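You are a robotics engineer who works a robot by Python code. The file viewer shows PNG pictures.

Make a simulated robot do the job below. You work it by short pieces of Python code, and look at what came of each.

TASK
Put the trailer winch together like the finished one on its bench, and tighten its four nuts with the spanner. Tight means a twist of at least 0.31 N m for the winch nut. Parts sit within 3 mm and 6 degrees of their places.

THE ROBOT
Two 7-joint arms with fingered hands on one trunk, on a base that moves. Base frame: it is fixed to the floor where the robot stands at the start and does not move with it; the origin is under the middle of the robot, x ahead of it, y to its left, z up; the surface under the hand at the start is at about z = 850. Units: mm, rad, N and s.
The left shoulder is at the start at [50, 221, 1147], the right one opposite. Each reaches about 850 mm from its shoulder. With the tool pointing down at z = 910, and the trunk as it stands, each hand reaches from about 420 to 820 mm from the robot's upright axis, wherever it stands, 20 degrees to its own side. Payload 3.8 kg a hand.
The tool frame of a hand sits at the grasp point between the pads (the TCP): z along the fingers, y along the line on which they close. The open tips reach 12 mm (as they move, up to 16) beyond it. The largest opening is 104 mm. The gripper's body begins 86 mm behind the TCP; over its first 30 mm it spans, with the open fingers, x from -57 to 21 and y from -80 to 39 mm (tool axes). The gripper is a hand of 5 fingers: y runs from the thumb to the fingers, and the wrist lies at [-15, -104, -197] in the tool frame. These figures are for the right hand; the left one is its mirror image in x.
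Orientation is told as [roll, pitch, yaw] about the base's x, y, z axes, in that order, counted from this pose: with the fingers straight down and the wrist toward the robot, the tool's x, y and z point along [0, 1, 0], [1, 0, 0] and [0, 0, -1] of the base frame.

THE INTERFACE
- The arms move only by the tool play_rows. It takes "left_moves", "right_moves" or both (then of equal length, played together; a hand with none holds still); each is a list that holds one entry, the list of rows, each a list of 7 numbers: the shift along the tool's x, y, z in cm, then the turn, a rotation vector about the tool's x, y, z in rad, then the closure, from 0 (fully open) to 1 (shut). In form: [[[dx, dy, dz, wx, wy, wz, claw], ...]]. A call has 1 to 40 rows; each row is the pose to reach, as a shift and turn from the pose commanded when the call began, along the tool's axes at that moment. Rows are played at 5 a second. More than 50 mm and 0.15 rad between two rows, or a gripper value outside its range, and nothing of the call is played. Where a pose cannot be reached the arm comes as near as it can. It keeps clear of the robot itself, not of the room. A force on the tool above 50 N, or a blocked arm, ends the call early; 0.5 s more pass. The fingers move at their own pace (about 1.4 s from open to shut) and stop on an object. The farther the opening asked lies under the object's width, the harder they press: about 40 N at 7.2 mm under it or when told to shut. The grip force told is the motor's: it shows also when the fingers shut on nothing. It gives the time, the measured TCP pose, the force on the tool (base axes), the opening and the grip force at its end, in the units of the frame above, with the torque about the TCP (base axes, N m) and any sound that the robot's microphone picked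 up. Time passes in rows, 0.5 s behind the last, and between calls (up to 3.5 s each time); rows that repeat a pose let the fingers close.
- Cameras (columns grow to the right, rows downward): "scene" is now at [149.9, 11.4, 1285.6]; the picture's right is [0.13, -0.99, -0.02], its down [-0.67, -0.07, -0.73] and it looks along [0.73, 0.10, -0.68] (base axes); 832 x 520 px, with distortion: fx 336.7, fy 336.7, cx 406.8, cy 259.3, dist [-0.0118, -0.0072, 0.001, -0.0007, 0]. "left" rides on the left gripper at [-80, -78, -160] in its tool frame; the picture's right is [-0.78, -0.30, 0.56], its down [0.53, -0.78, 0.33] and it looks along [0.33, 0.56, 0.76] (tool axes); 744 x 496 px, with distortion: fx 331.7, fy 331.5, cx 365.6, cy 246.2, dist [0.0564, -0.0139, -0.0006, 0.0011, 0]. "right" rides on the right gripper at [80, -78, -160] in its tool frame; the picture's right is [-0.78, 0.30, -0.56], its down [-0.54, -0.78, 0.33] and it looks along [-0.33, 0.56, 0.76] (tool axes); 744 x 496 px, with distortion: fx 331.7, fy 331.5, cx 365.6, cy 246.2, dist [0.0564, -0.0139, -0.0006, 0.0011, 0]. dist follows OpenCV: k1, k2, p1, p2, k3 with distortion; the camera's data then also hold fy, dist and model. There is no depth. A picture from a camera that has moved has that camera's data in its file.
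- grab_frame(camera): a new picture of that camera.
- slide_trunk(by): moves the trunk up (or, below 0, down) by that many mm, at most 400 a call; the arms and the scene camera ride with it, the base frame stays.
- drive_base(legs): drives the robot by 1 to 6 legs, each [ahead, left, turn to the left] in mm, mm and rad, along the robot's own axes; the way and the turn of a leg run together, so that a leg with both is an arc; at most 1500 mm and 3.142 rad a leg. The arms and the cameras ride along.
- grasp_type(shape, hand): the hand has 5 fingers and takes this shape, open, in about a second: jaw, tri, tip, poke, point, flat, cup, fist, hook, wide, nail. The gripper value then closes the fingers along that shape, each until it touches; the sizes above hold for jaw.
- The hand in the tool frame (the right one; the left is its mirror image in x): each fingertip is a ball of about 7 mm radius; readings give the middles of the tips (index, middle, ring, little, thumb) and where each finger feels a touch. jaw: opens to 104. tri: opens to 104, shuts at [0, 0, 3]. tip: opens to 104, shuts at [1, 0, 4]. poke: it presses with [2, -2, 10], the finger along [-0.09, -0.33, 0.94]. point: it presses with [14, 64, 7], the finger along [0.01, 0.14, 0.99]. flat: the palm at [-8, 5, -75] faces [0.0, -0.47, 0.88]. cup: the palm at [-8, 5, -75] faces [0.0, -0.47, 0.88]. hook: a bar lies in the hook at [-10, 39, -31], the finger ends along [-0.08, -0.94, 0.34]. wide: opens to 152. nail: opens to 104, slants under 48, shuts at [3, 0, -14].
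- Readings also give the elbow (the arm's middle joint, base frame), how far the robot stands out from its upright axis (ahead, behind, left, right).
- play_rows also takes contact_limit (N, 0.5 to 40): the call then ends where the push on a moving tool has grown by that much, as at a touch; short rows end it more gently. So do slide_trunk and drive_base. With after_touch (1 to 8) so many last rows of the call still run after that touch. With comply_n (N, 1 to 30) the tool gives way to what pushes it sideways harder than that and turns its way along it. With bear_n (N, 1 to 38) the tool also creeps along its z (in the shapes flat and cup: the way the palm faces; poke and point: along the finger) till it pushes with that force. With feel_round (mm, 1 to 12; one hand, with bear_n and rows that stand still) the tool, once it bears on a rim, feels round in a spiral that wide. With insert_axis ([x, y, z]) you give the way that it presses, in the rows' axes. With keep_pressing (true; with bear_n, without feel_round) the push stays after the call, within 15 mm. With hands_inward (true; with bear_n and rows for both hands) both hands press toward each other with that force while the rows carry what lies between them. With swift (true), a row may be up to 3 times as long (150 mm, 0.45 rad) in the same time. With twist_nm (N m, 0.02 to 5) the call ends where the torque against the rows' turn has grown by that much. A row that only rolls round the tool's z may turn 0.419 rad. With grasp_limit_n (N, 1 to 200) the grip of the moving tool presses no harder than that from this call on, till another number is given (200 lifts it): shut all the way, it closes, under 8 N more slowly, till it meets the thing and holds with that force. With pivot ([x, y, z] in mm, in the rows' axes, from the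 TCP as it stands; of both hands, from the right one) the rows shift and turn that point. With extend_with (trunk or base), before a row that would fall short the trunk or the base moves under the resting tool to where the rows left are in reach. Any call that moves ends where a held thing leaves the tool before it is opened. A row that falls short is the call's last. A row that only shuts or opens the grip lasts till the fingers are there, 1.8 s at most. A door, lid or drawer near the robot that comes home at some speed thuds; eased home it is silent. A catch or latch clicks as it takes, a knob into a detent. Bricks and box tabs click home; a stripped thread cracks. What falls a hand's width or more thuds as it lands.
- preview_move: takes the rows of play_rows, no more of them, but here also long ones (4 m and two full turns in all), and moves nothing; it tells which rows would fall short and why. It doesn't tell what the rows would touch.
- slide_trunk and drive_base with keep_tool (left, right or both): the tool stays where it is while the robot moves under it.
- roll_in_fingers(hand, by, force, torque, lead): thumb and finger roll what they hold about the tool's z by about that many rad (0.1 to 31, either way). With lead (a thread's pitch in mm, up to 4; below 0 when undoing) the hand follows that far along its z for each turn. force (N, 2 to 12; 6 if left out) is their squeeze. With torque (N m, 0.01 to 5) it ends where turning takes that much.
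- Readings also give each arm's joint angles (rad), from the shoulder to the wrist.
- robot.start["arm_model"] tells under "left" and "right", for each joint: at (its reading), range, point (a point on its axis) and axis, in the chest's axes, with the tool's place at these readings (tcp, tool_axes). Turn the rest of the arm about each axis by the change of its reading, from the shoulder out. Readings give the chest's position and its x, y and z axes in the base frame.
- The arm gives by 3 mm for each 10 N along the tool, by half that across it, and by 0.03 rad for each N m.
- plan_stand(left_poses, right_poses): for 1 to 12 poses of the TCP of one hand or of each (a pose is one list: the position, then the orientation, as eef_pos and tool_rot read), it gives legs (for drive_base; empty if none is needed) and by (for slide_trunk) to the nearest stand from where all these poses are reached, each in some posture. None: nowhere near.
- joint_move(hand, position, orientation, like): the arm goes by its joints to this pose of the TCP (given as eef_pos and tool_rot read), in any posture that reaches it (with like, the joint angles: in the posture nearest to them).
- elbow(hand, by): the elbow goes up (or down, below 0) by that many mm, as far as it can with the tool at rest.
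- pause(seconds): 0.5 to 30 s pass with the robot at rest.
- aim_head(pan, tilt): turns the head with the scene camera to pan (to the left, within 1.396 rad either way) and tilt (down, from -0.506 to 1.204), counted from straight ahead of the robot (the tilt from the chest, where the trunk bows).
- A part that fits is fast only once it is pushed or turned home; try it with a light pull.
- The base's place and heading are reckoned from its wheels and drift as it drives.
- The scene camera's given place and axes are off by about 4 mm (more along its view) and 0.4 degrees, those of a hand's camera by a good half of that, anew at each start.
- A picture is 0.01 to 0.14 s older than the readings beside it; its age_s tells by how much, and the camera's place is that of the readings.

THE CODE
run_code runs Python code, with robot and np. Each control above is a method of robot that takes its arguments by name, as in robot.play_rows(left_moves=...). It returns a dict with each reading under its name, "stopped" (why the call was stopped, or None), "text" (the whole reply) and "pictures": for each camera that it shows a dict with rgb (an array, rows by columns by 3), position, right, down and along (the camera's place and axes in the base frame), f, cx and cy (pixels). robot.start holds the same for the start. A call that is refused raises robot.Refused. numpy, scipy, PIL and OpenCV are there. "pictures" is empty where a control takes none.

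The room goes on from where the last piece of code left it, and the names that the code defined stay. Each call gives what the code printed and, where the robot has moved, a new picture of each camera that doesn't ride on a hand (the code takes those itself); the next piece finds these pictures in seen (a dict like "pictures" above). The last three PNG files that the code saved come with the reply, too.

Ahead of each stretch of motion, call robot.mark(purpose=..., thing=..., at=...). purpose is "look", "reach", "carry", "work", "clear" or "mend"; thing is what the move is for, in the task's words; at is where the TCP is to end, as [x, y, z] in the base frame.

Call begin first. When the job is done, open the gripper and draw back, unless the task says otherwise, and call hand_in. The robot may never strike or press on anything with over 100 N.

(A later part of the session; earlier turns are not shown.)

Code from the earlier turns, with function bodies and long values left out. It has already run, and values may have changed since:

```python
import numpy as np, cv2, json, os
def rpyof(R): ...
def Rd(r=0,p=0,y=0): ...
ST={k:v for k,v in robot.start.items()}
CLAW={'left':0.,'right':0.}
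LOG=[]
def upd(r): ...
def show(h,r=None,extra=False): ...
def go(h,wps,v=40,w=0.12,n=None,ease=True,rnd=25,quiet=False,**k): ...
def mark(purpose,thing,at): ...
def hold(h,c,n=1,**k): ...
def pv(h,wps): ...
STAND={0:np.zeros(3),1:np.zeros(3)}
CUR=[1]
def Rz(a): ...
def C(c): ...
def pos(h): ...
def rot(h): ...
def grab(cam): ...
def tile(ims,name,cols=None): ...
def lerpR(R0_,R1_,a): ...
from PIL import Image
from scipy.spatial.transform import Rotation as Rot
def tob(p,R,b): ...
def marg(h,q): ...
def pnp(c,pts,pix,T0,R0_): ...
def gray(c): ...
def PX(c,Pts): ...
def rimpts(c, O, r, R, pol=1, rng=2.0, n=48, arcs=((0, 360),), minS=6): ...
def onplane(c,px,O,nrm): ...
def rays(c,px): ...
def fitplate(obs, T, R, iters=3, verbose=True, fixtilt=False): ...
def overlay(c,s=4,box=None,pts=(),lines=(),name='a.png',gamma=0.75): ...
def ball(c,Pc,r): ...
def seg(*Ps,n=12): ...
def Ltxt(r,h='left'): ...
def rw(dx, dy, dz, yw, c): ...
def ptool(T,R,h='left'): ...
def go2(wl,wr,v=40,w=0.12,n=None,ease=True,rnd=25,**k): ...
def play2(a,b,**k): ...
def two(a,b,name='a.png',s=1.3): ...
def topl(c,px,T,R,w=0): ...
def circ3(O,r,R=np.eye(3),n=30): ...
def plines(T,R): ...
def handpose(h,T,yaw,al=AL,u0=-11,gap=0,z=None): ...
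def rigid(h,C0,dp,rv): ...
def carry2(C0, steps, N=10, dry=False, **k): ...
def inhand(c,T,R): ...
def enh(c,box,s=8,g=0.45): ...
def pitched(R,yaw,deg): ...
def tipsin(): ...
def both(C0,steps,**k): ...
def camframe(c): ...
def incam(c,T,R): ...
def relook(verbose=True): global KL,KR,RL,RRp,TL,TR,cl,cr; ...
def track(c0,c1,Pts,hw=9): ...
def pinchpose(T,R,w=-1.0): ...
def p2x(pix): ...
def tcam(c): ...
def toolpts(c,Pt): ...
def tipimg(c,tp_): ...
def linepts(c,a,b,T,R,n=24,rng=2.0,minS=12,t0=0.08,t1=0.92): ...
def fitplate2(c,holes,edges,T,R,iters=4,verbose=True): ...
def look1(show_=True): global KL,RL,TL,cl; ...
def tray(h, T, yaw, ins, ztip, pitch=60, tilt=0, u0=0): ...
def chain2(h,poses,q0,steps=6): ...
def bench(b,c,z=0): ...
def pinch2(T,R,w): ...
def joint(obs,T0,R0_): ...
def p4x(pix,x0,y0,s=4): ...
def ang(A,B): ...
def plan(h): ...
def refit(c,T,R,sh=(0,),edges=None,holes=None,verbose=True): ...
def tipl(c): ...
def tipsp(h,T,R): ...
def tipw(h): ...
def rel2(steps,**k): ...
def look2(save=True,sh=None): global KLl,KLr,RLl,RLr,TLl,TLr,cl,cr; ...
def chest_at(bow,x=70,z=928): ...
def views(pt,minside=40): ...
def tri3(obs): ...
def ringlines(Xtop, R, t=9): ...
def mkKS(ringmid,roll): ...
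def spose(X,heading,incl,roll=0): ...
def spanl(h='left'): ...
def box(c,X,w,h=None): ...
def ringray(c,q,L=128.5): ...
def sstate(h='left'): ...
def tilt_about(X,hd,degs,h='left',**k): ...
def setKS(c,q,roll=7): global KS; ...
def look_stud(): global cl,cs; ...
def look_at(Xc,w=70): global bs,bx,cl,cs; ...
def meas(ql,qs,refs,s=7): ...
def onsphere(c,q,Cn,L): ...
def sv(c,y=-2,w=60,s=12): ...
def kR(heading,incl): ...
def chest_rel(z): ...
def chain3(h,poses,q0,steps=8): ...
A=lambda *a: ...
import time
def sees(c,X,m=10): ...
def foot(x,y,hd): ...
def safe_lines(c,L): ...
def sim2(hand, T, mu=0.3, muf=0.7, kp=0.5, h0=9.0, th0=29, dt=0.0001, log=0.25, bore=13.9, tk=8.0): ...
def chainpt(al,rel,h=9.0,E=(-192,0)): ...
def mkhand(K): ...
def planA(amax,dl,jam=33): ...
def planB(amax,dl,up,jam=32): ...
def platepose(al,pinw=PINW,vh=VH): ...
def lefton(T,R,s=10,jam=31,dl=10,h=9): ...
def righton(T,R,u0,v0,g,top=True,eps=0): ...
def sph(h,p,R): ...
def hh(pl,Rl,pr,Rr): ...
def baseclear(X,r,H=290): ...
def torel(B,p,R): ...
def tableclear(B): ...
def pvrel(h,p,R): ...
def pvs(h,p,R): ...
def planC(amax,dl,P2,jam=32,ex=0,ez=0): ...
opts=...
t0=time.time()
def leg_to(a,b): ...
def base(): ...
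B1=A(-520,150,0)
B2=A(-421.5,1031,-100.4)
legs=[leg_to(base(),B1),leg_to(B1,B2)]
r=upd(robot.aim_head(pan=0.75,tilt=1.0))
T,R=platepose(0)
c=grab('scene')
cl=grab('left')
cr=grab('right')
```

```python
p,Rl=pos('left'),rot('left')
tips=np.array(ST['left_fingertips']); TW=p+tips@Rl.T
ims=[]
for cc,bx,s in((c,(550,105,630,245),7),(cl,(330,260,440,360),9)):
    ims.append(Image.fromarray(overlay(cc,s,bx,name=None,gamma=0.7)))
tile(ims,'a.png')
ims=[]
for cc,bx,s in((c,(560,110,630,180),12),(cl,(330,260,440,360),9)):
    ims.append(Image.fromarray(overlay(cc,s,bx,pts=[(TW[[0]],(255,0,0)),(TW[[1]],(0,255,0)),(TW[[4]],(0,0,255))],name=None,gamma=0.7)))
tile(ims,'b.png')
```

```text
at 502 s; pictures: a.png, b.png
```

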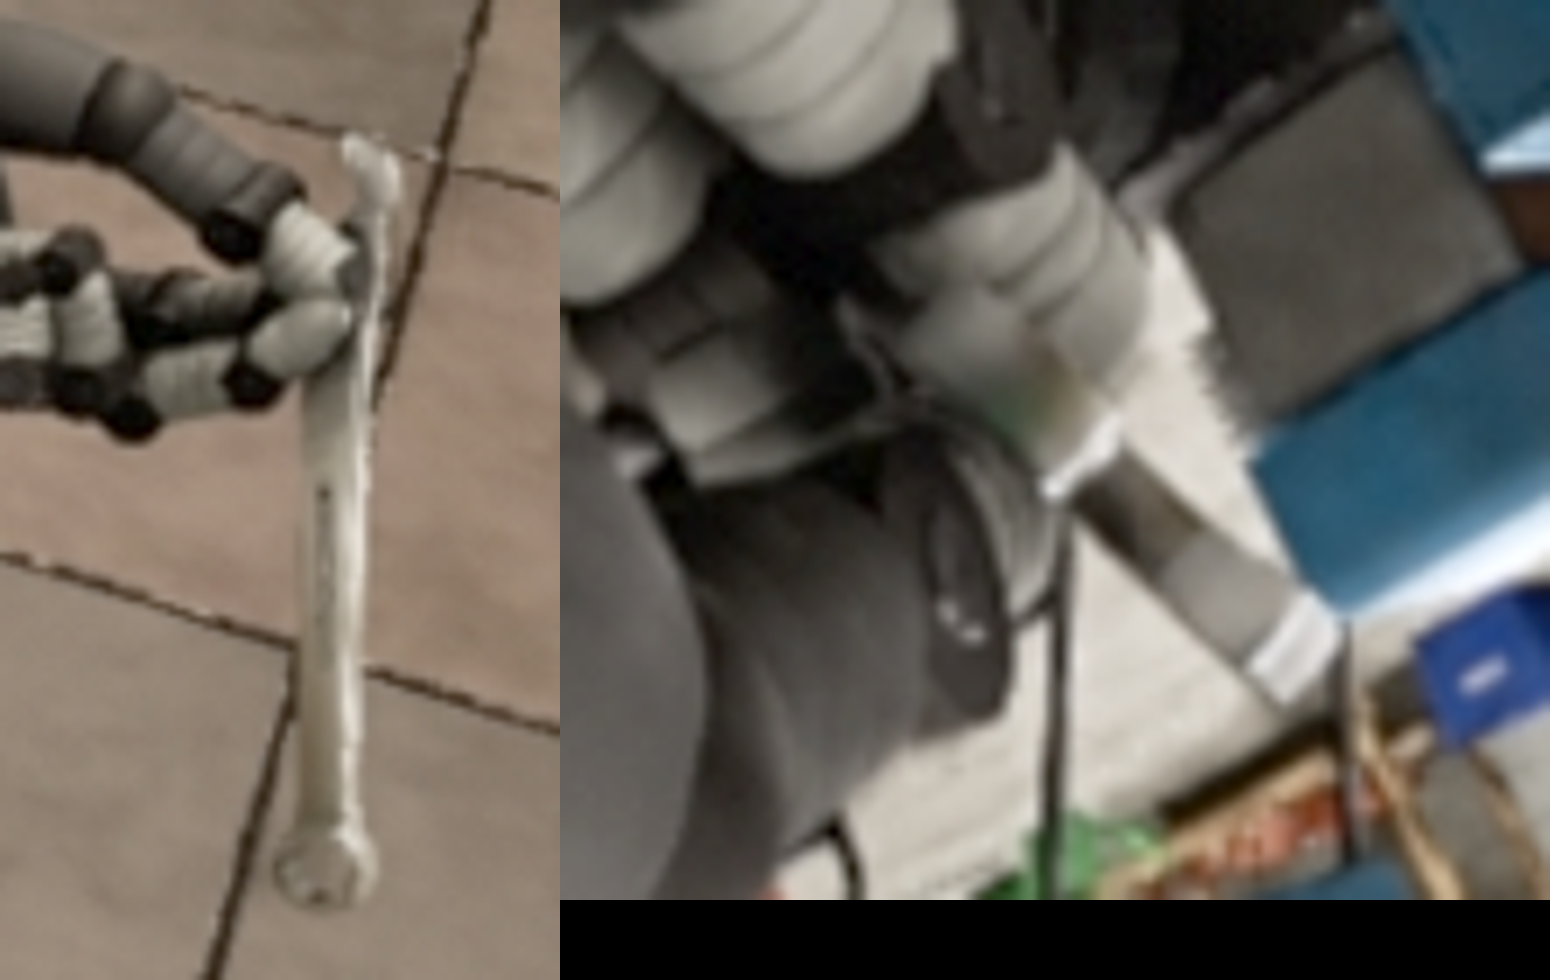

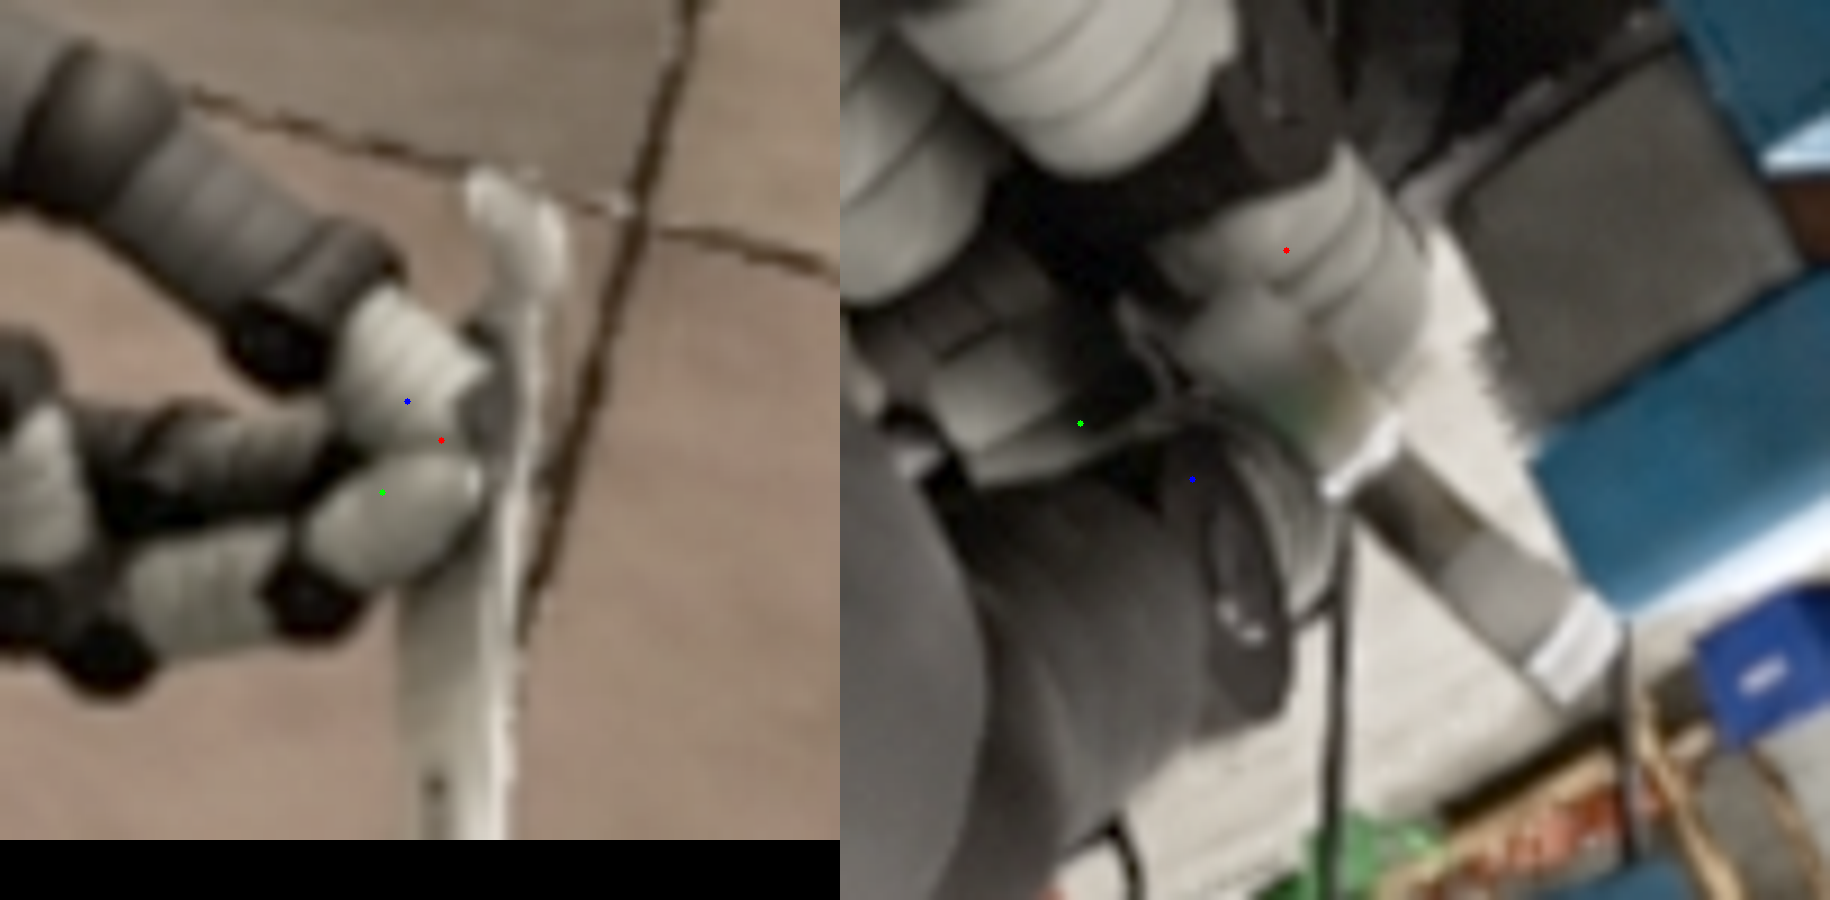

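```python
Cs=C(c); Cl=C(cl)
qs=p4x([(325,868),(352,145),(335,420),(333,620)],550,105,7)
ql=p4x([(1085-560,470),(1295-560,655)],330,260,9)
Bz=Rz(np.radians(base()[2])); B0=A(*base()[:2],0)
wrel=lambda X:(np.array(X)-B0)@Bz
for q in ql:
    X,e=tri3([(Cs,qs[1]),(Cl,q)]); print('jaw tip',wrel(X).round(1),(Rl.T@(X-p)).round(1),e)
G0=p+Rl@A(-1,6,8); print('contact',wrel(G0).round(1))
o,D=rays(Cs,[qs[0]]); d=D[0]
for t in np.arange(560,680,10):
    X=o+d*t; print(t,wrel(X).round(1),np.linalg.norm(X-G0).round(1))
Rg=Bz@Rd(90,0,0)
pre=B0+Bz@A(573,62,920)
print(pv('right',[(B0+Bz@A(500,-130,960),Bz@Rd(55,0,0),.6),(pre,Rg,.6),(pre+Bz@A(0,55,0),Rg,.6)]))
```

```text
jaw tip [ 591.2  148.1 1007. ] [-19.7 -17.7  -9.3] [6.4, 6.4]
jaw tip [ 591.7  144.9 1014.8] [-19.8 -24.8  -4.6] [0.8, 0.8]
contact [574.1 125.1 987.2]
560 [466.1  57.9 954.1] 131.5
570 [473.   58.1 946.8] 127.9
580 [479.9  58.3 939.6] 124.9
590 [486.8  58.5 932.4] 122.8
600 [493.8  58.7 925.2] 121.4
610 [500.7  58.8 918. ] 120.8
620 [507.6  59.  910.7] 121.0
630 [514.5  59.2 903.5] 122.1
640 [521.4  59.4 896.3] 124.0
650 [528.3  59.6 889.1] 126.6
660 [535.2  59.8 881.8] 130.0
670 [542.2  59.9 874.6] 134.0
Traceback (most recent call last):
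  File "code251", line 15, in <module>
    print(pv('right',[(B0+Bz@A(500,-130,960),Bz@Rd(55,0,0),.6),(pre,Rg,.6),(pre+Bz@A(0,55,0),Rg,.6)]))
          ~~^^^^^^^^^^^^^^^^^^^^^^^^^^^^^^^^^^^^^^^^^^^^^^^^^^^^^^^^^^^^^^^^^^^^^^^^^^^^^^^^^^^^^^^^^
  File "code27", line 3, in pv
    t=prev(h,wps); return t.split('\n'+h+' fingertips')[0]
  File "code8", line 48, in prev
    poses=[(np.array(p,float),R,0) for p,R in wps]
                                       ^^^
ValueError: too many values to unpack (expected 2)
at 502 s; pictures: none, as the robot has not moved
```

```python
unit=lambda v:np.array(v,float)/np.linalg.norm(v)
toW=lambda X:B0+Bz@np.array(X,float)
a_=unit(A(530,60,887)-A(574,125,987)); n_=A(-.93,.22,.30); n_=unit(n_-a_*(a_@n_)); w_=np.cross(a_,n_)
Rg=Bz@np.array([np.cross(-n_,w_),-n_,w_]).T
gp=toW(A(574,125,987)+68*a_); pre=gp-60*Rg[:,2]
mid=toW((490,-130,1020)); Rm=lerpR(rot('right'),Rg,.6)
print(np.degrees(rpyof(Bz.T@Rg)).round(),pv('right',[(mid,Rm),(pre,Rg),(gp,Rg)]))
mark('mend','spanner',pre)
r=upd(robot.grasp_type(shape='tri',hand='right')); CLAW['right']=0
r=go('right',[(mid,Rm,.4),(pre,Rg,.62)],v=35,w=0.09)
show('left',r,True)
c2=grab('scene'); cr2=grab('right'); cl2=grab('left')
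overlay(cr2,2,name='a.png'); overlay(c2,2,name='b.png')
```

```text
[ 55.  16. -12.] every row is in reach
right t 506.0 pos [-467.2, 483.7, 966.5] rot [  54.7   16.2 -111.5] F [0.2, -0.4, 0.5] T [-0.02, 0.03, -0.05] w 40.1 g 0.0 stopped None
   | left_touch: [[-5.4, 6.2, 2.9], -, -, -, -]
   | right joints allow a turn about the tool's z of: [2.094, -2.269]
left t 506.0 pos [-377.8, 446.5, 992.9] rot [179.9  78.4 175. ] F [0.3, 0.5, -1.3] T [-0.03, 0.0, -0.03] w 0.4 g 11.1 stopped None
   | left_touch: [[-5.4, 6.2, 2.9], -, -, -, -]
   | right joints allow a turn about the tool's z of: [2.094, -2.269]
   tips [[-9.3, 8.3, 4.0], [8.8, 4.9, 2.9], [24.6, -3.7, -64.7], [36.8, -6.7, -69.1], [1.3, -3.6, 1.2]] q [0.731, 0.454, -0.326, 1.054, 1.674, -1.511, 1.686]
at 506 s; pictures: scene, a.png, b.png
```

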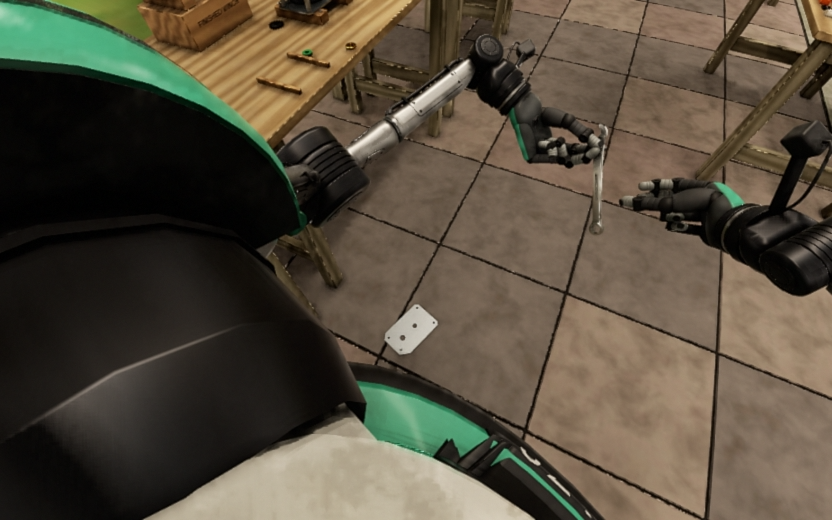

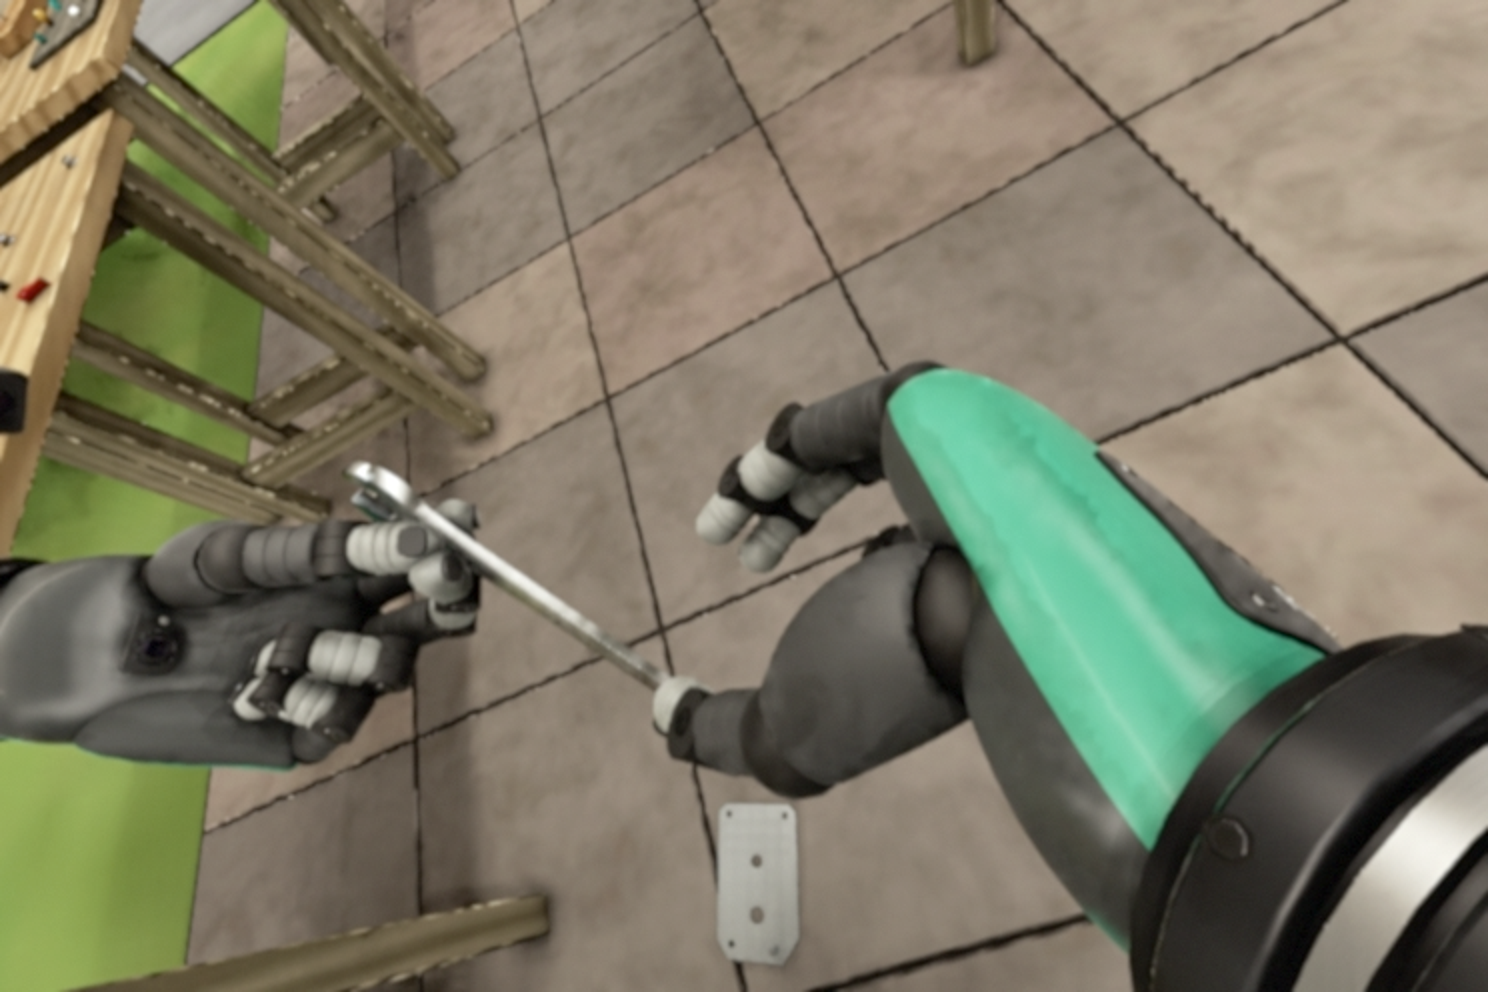

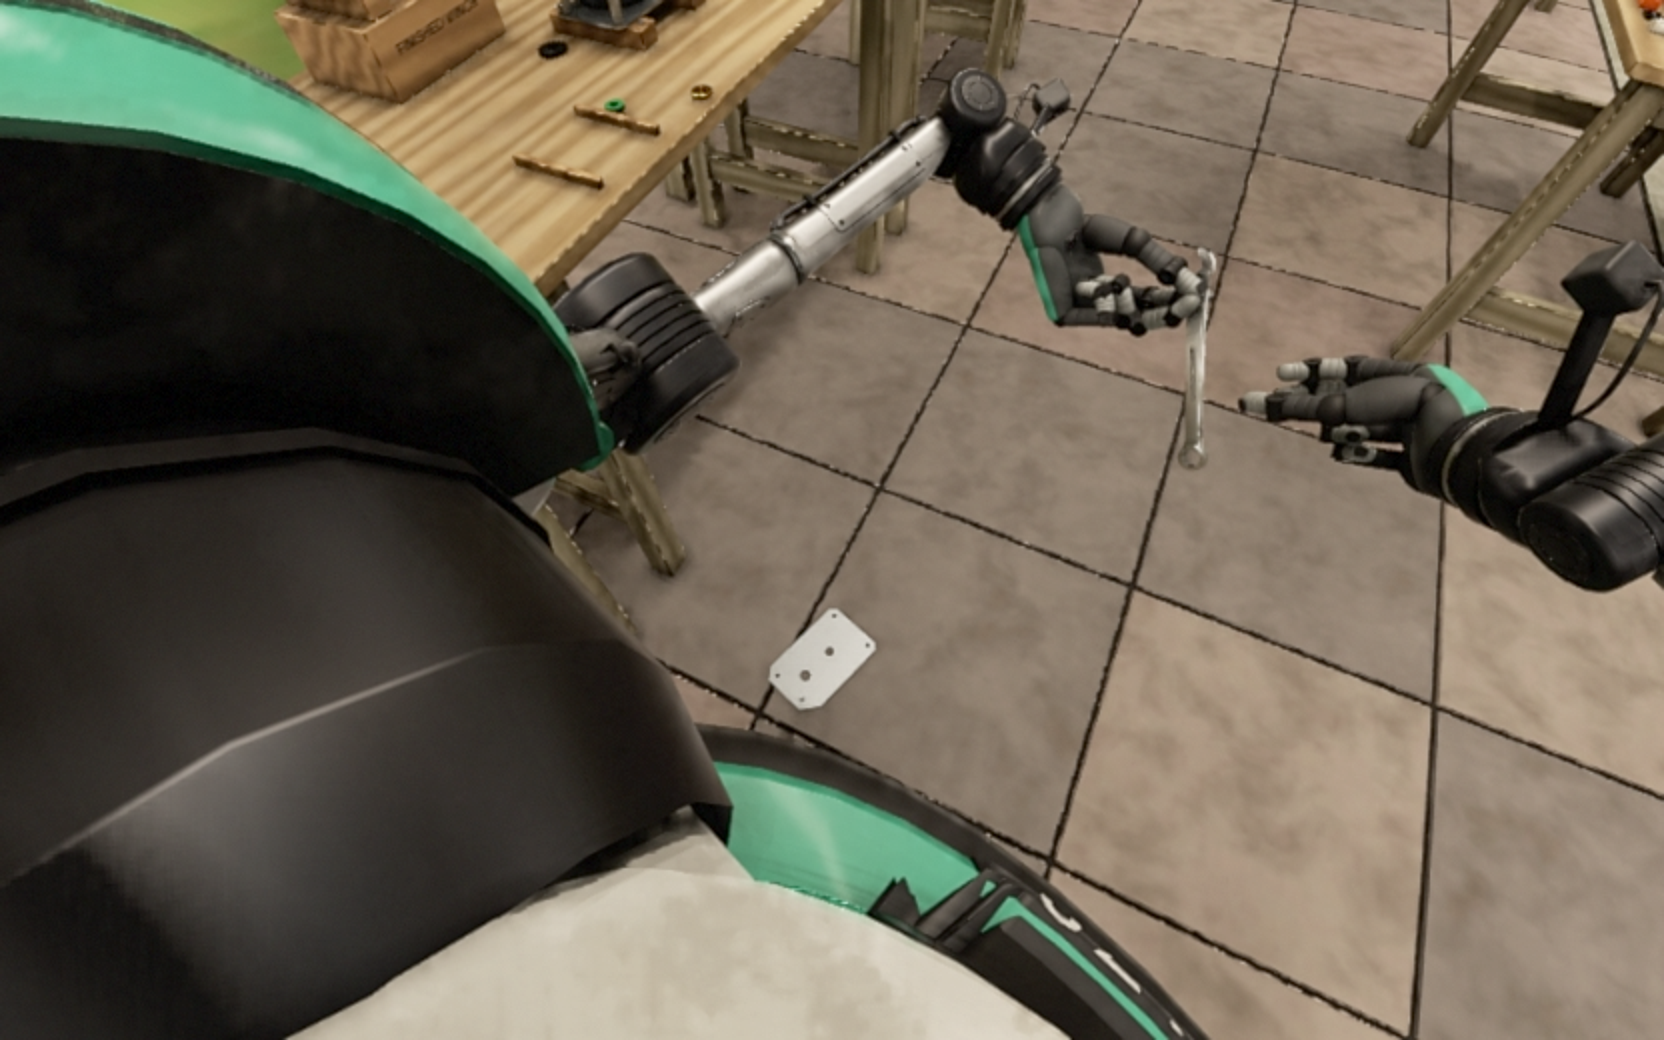

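```python
def tipsW(h): return pos(h)+np.array(ST[h+'_fingertips'])@rot(h).T
TL,TR=tipsW('left'),tipsW('right')
pts=[(np.r_[TL[[0]],TR[[0]]],(255,0,0)),(np.r_[TL[[1]],TR[[1]]],(0,255,0)),(np.r_[TL[[4]],TR[[4]]],(0,0,255))]
overlay(cr2,7,(160,215,400,375),pts=pts,name='a.png',gamma=.8)
overlay(c2,9,(570,115,690,245),pts=pts,name='b.png',gamma=.8)
```

```text
at 506 s; pictures: a.png, b.png
```

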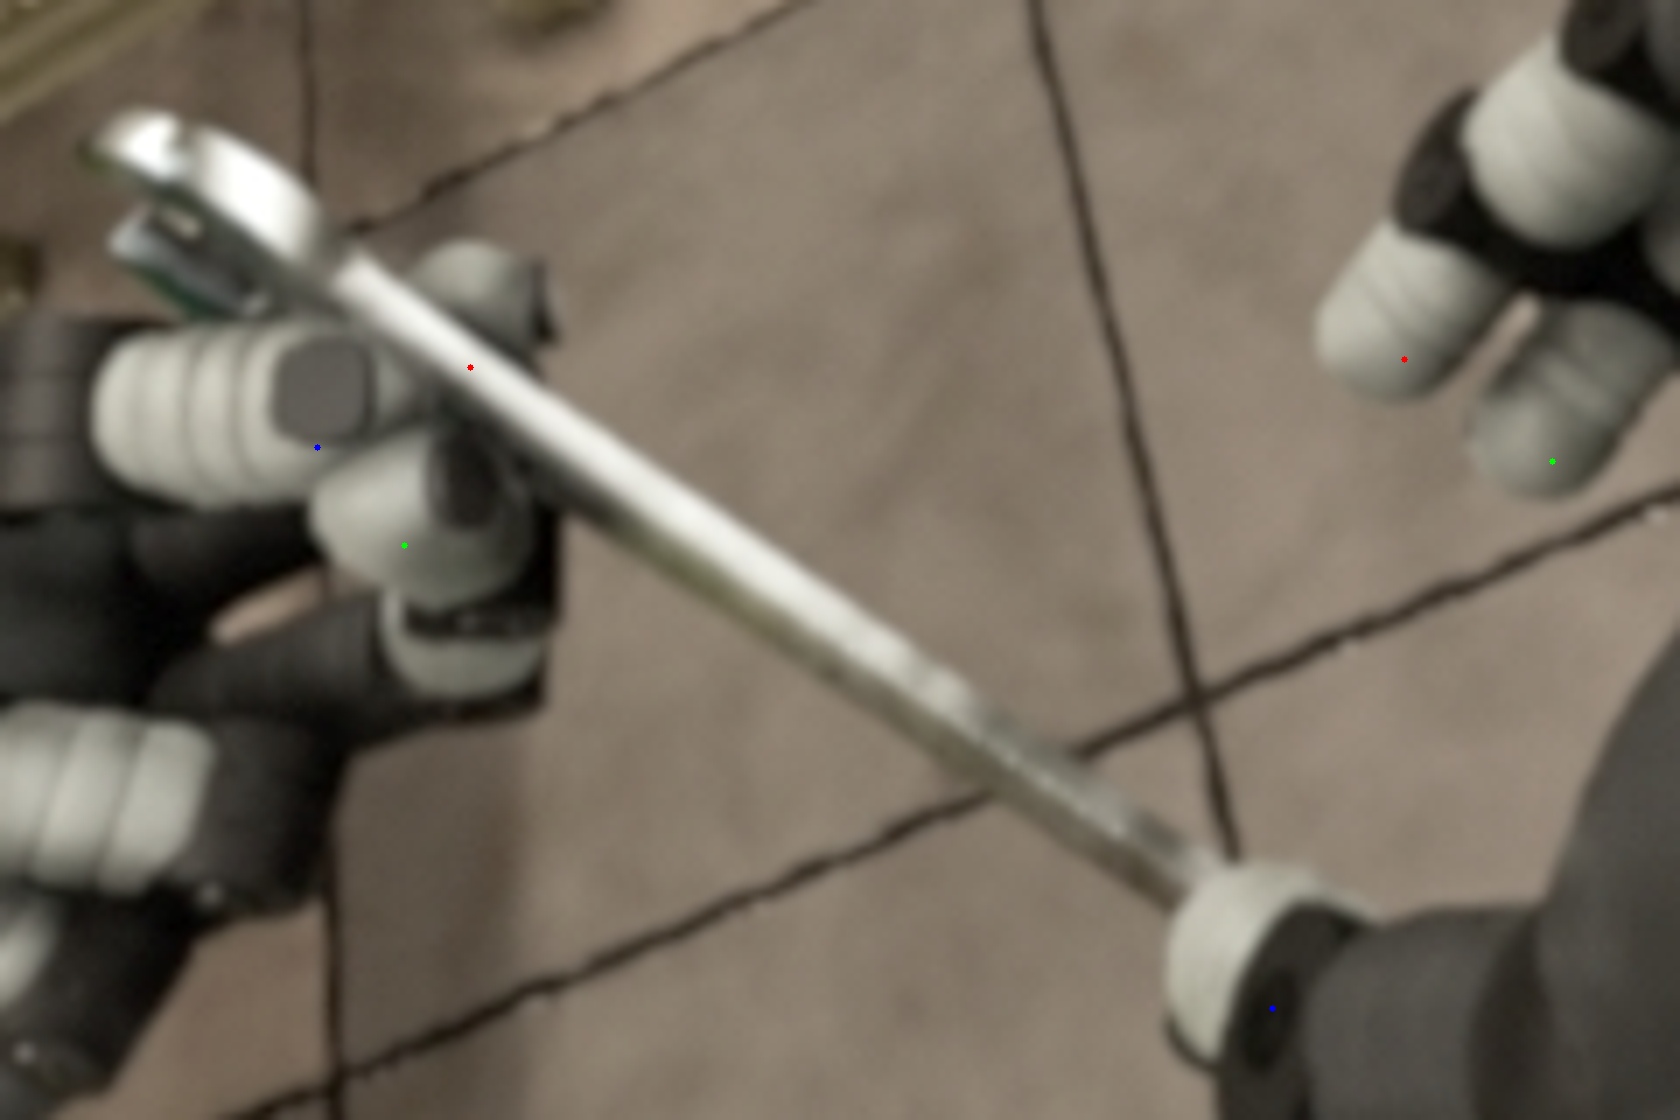

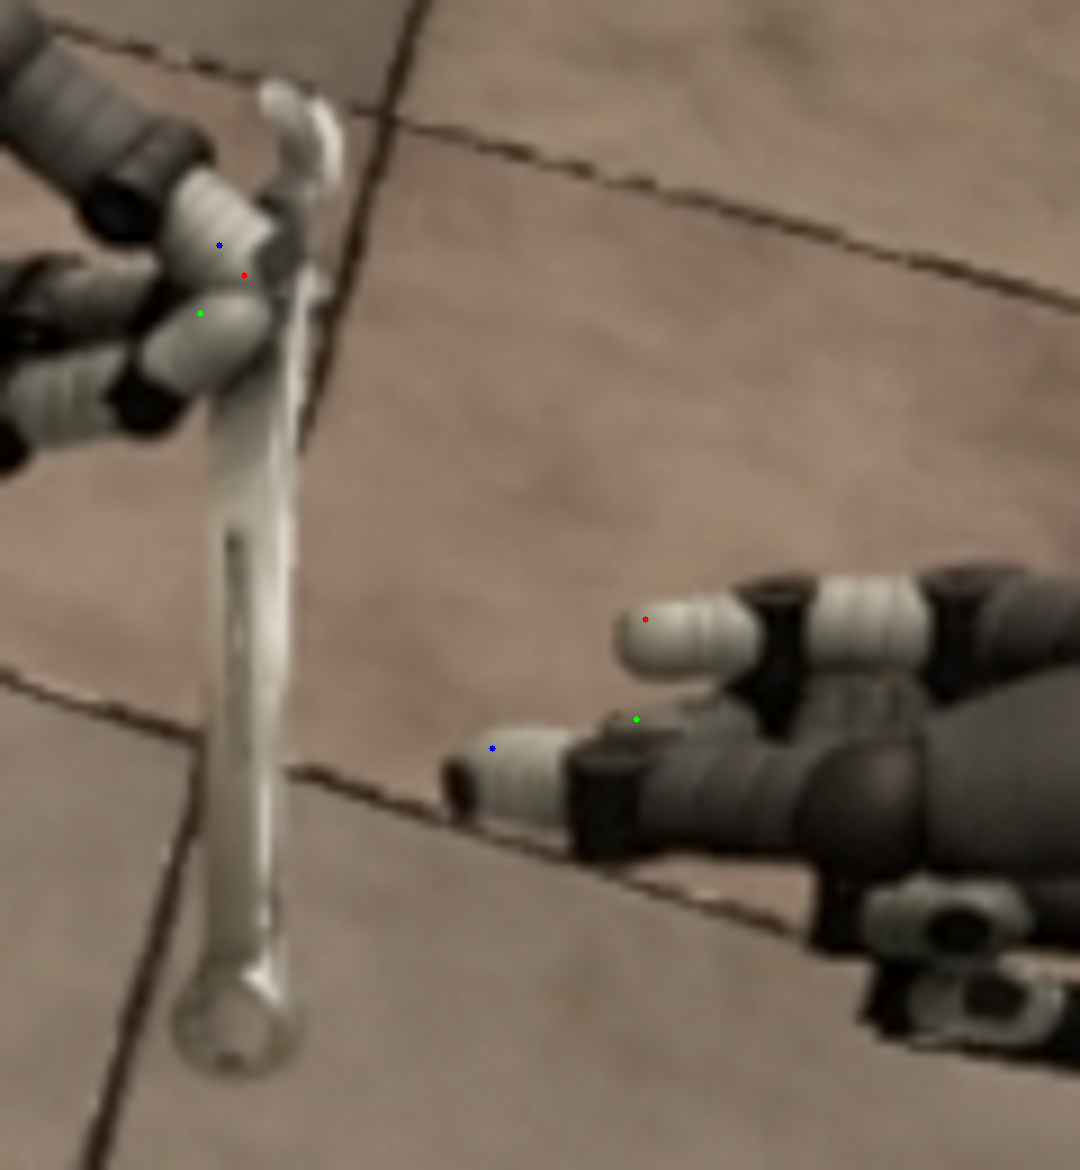

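```python
Cr=C(cr2); Cs=C(c2); Cl=C(cl2)
def planeof(k,px):
    o,D=rays(k,px); u,s,vt=np.linalg.svd(D); return o,vt[2]
def line2(k1,px1,k2,px2):
    o1,n1=planeof(k1,px1); o2,n2=planeof(k2,px2); a=unit(np.cross(n1,n2))
    X=np.linalg.solve(np.array([n1,n2,a]),[n1@o1,n2@o2,0]); return X,a,np.degrees(np.arccos(abs(n1@n2)))
def online(X,a,k,q):
    o,D=rays(k,[q]); s=np.linalg.lstsq(np.array([a,-D[0]]).T,o-X,rcond=None)[0]; return X+a*s[0]
qr=p4x([(x+14,y+27) for x,y in[(400,347),(760,602),(1150,865)]],160,215,7)
qs=p4x([(x-6,y-23) for x,y in[(255,420),(248,700),(242,940),(236,1022)]],570,115,9)
X,a,an=line2(Cr,qr,Cs,qs); a*=-np.sign(a[2])
ring=online(X,a,Cs,qs[3]); neck=online(X,a,Cr,p4x([(340+14,290+27)],160,215,7)[0])
print('angle',an,'axis rel',a@Bz,'ring',wrel(ring),'neck',wrel(neck),np.linalg.norm(ring-neck))
JA,e1=tri3([(Cr,p4x([(112+14,150+27)],160,215,7)[0]),(Cs,p4x([(278-6,92-23)],570,115,9)[0])]); print(wrel(JA),e1)
ql=p4x([(1295-560,655),(1085-560,470)],330,260,9)
JA2,e=tri3([(Cr,p4x([(112-10,150+47)],160,215,7)[0]),(Cl,ql[0])]); JB2,e2=tri3([(Cr,p4x([(125-10,238+47)],160,215,7)[0]),(Cl,ql[1])])
print(wrel(JA2),e,wrel(JB2),e2,np.linalg.norm(JA2-JB2))
wv=JB2-JA2; wv=unit(wv-a*(a@wv)); print('width dir rel',wv@Bz,'prior',w_)
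for k,nm in((Cr,'r'),(Cs,'s')):
    d=neck+a*60-k['position']; d=unit(d-a*(a@d)); print(nm,'view angle from plane',np.degrees(np.arcsin(d@np.cross(a,wv))))
pr,Rr=pos('right'),rot('right')
print('in tool',(neck+a*70-pr)@Rr,a@Rr,wv@Rr)
```

```text
angle 43.32358597524713 axis rel [-0.47 -0.54 -0.7 ] ring [518.26  62.99 904.25] neck [580.55 135.13 996.88] 132.90951098694455
[ 591.86  146.9  1015.05] [2.4, 2.4]
[ 589.95  144.81 1015.63] [2.3, 2.3] [ 587.68  156.19 1003.85] [2.0, 2.0] 16.52960131664358
width dir rel [-0.05  0.8  -0.59] prior [ 0.02  0.83 -0.55]
r view angle from plane 22.14526872762722
s view angle from plane 65.46885470287431
in tool [13.95 -8.95 57.37] [-0.99 -0.13 -0.07] [-0.07 -0.05  1.  ]
at 506 s; pictures: none, as the robot has not moved
```

```python
wv2=Rot.from_rotvec(a*np.radians(0)).apply(wv)
Rg=np.array([-a,np.cross(wv2,-a),wv2]).T
gp=neck+a*72-Rg@A(0,0,2.5)
mark('mend','spanner',gp)
r=go('right',[(gp-Rg[:,2]*25,Rg,.68),(gp,Rg,.74)],v=14,w=.05,rnd=8)
show('left',r,True); print(ST['right_fingertips'])
c3=grab('scene'); cr3=grab('right')
TR=tipsW('right'); pts=[(TR[[0]],(255,0,0)),(TR[[1]],(0,255,0)),(TR[[4]],(0,0,255))]
ln=[(np.array([neck,ring]),(255,255,0))]
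overlay(cr3,7,(220,190,460,390),pts=pts,lines=ln,name='a.png',gamma=.8)
overlay(c3,9,(550,115,670,245),pts=pts,lines=ln,name='b.png',gamma=.8)
```

```text
right t 508.1 pos [-413.6, 477.2, 946.4] rot [  49.8   23.8 -114.3] F [0.5, -0.5, 0.0] T [0.0, 0.02, -0.02] w 26.6 g 0.0 stopped None
   | left_touch: [[-5.7, 6.8, 3.4], -, -, -, -]
   | right joints allow a turn about the tool's z of: [1.571, -2.094]
left t 508.1 pos [-377.9, 446.5, 992.8] rot [179.9  78.4 175. ] F [-0.8, 0.0, -0.6] T [-0.03, -0.02, -0.04] w 0.4 g 11.6 stopped None
   | left_touch: [[-5.7, 6.8, 3.4], -, -, -, -]
   | right joints allow a turn about the tool's z of: [1.571, -2.094]
   tips [[-9.3, 8.3, 4.0], [8.8, 4.9, 2.9], [24.6, -3.7, -64.7], [36.8, -6.7, -69.1], [1.3, -3.6, 1.2]] q [0.731, 0.452, -0.326, 1.051, 1.672, -1.511, 1.682]
[[9.0, 21.0, 4.1], [-8.8, 20.5, 4.3], [-25.2, -6.6, -54.8], [-35.6, -8.3, -61.9], [-0.1, -18.8, 2.2]]
at 508 s; pictures: scene, a.png, b.png
```

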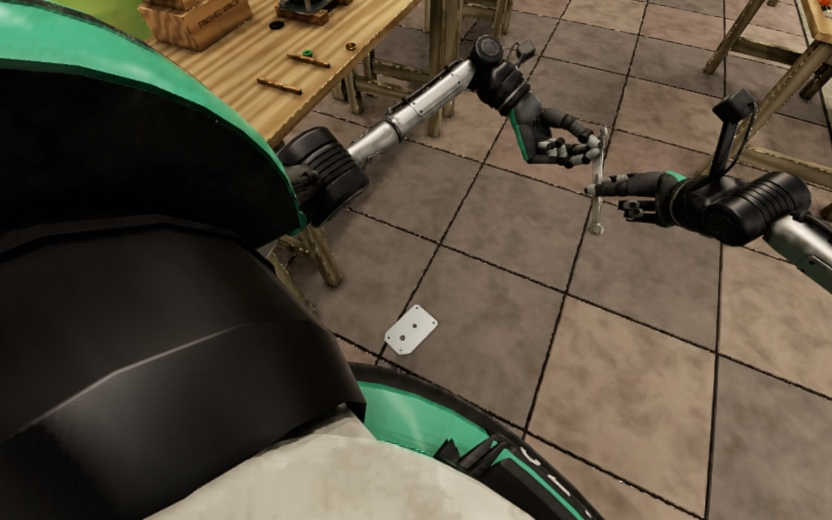

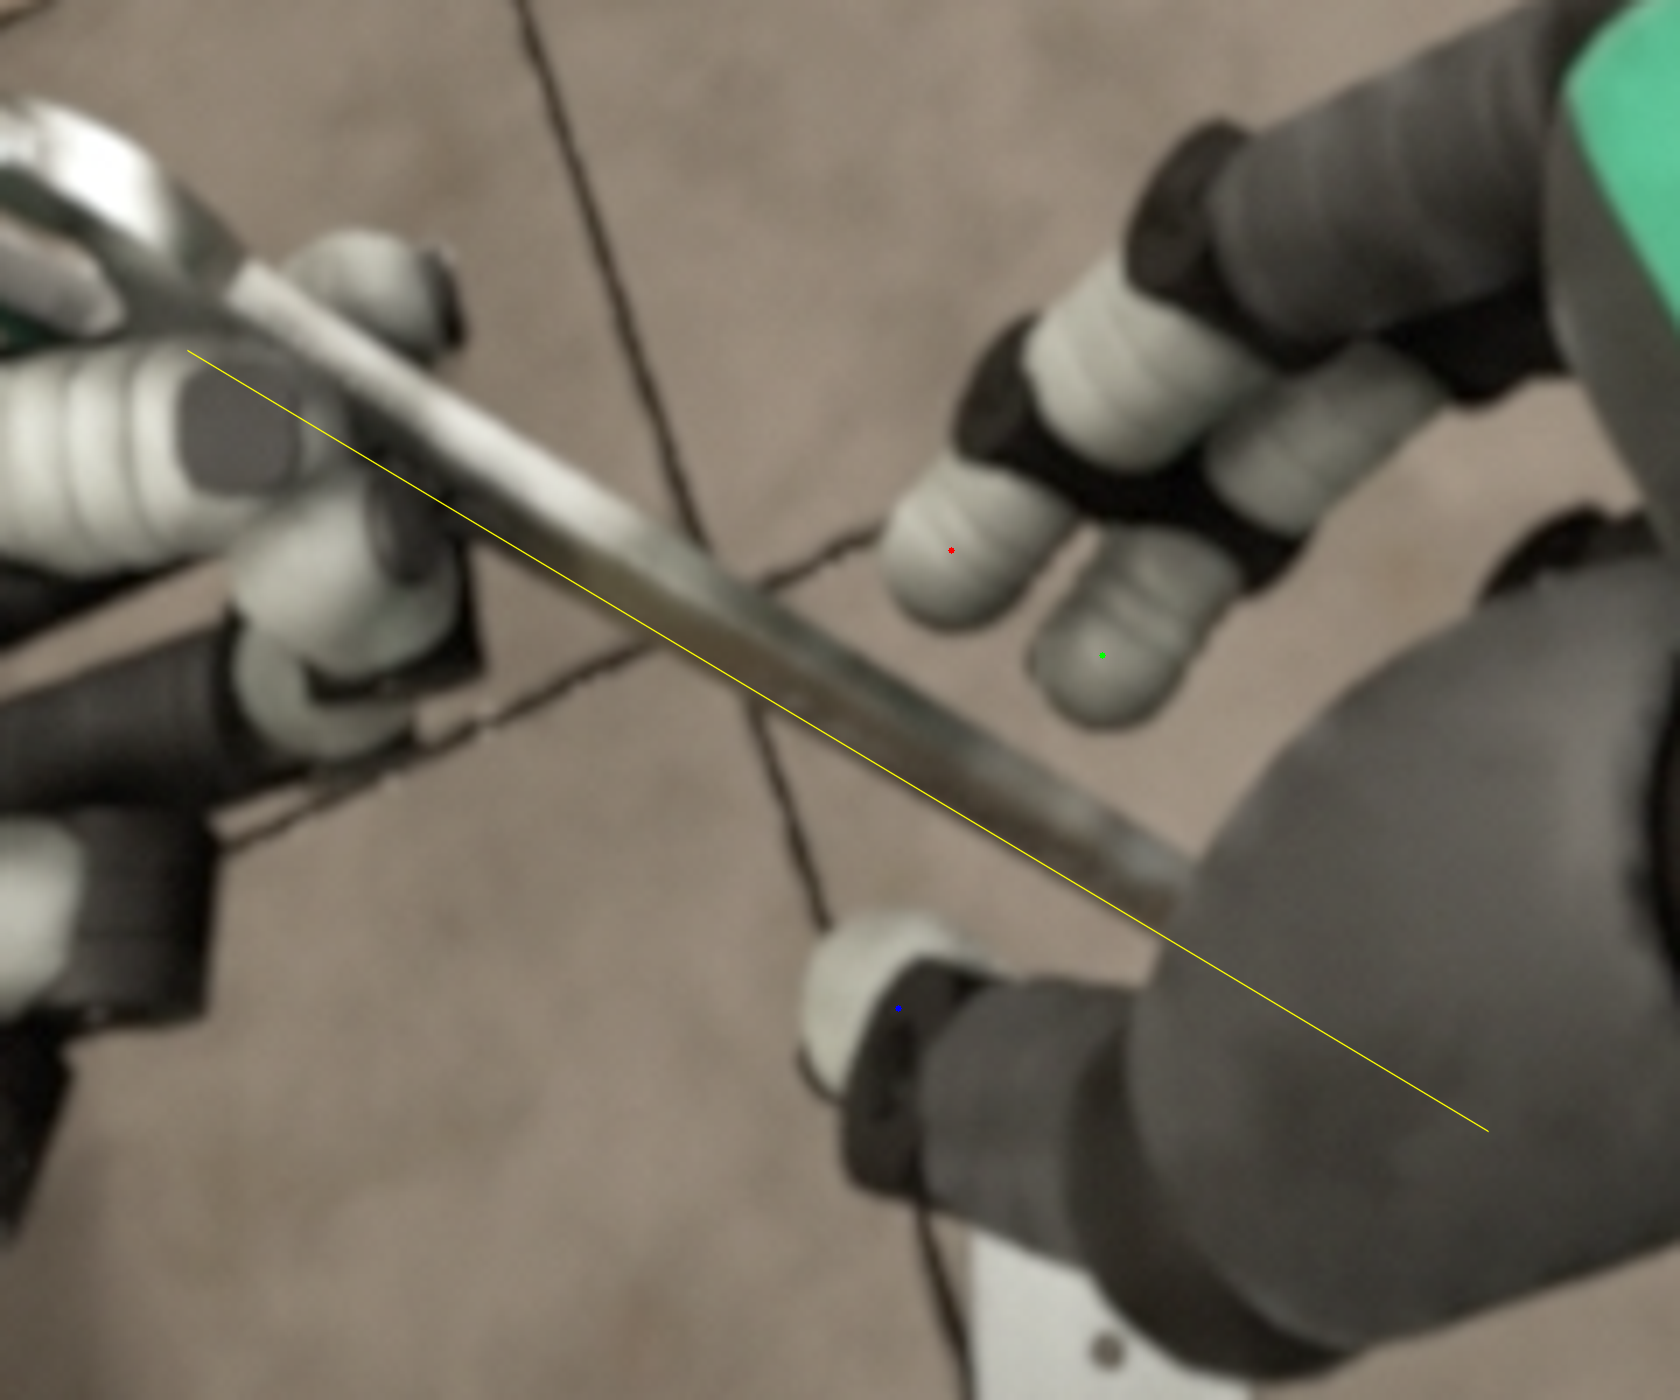

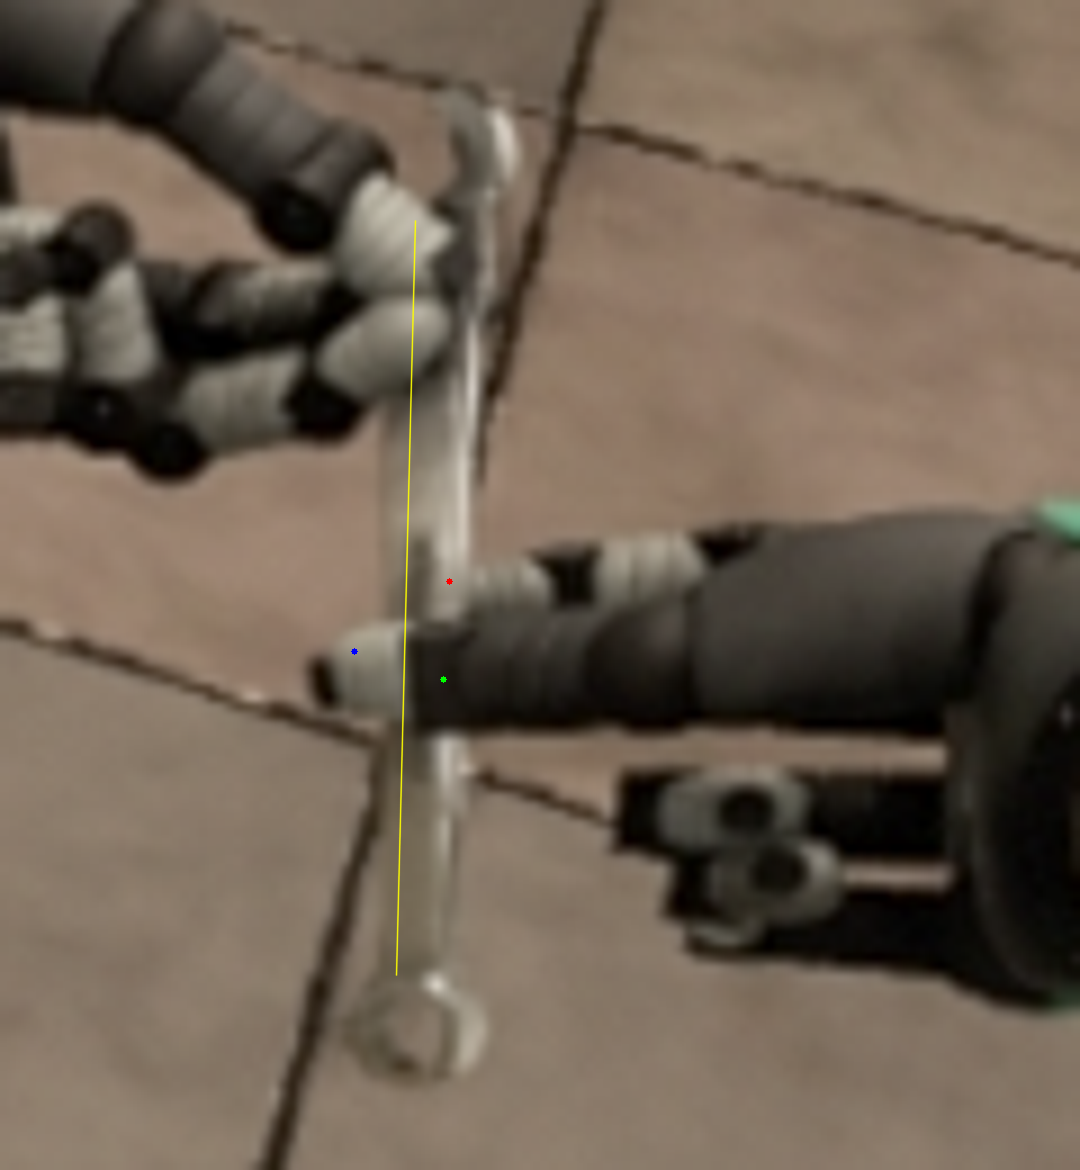

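```python
Cr=C(cr3); Cs=C(c3)
qr=p4x([(x-3,y-5) for x,y in[(620,577),(900,742),(1130,880)]],220,190,7)
qs=p4x([(x-4,y-17) for x,y in[(426,450),(420,760),(414,930),(414,1025)]],550,115,9)
X,a,an=line2(Cr,qr,Cs,qs); a*=-np.sign(a[2])
pr,Rr=pos('right'),rot('right')
Xt=(X-pr)@Rr; at=a@Rr; X0=Xt-at*Xt[0]/at[0]; print('angle',an,'shank in tool',X0,at)
ring=online(X,a,Cs,qs[3]); print('ring in tool',(ring-pr)@Rr)
# same from the two right pictures + first scene picture
qr2=p4x([(x+14,y+27) for x,y in[(400,347),(760,602),(1150,865)]],160,215,7)
X2,a2,an2=line2(Cr,qr,C(cr2),qr2); Xt2=(X2-pr)@Rr; at2=a2@Rr; print(an2,Xt2-at2*Xt2[0]/at2[0],at2)
```

```text
angle 38.97960427808559 shank in tool [0.   0.44 2.76] [-1.    0.01 -0.01]
ring in tool [-61.99   1.01   2.4 ]
4.3071668025809595 [  0.    -8.41 -15.08] [-0.99 -0.05 -0.13]
at 508 s; pictures: none, as the robot has not moved
```

```python
mark('mend','spanner',pos('right'))
r=hold('right',1,2,grasp_limit_n=12); print(ST['right_fingertips'],ST['left_fingertips'])
c4=grab('scene'); cr4=grab('right')
TR=tipsW('right'); pts=[(TR[[0]],(255,0,0)),(TR[[1]],(0,255,0)),(TR[[4]],(0,0,255))]
overlay(cr4,6,(190,190,460,390),pts=pts,name='a.png',gamma=.8)
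overlay(c4,8,(550,115,670,245),pts=pts,name='b.png',gamma=.8)
```

```text
right t 510.8 pos [-412.9, 479.5, 948.1] rot [  49.9   23.9 -114.3] F [-0.7, -1.6, -0.6] T [0.03, -0.03, -0.04] w 0.2 g 12.0 stopped None
   | left_mean force: [0.39, 0.31, -0.51]
   | left_touch: [[-7.1, 6.1, 3.3], [4.6, 18.1, 0.6], -, -, -]
   | right_mean force: [-0.22, -0.58, 0.08]
   | right_touch: [[9.9, 1.5, 3.8], [-7.9, -0.7, 3.9], -, -, [0.4, -4.3, 1.8]]
   | right joints allow a turn about the tool's z of: [1.571, -2.094]
[[9.8, 4.2, 3.5], [-8.4, 4.4, 2.3], [-25.3, -6.3, -64.7], [-36.9, -5.6, -69.7], [1.5, -10.7, 1.8]] [[-9.3, 8.3, 4.0], [9.3, 3.2, 2.9], [24.6, -3.7, -64.7], [36.8, -6.7, -69.1], [-0.7, -3.3, 1.6]]
at 511 s; pictures: scene, a.png, b.png
```

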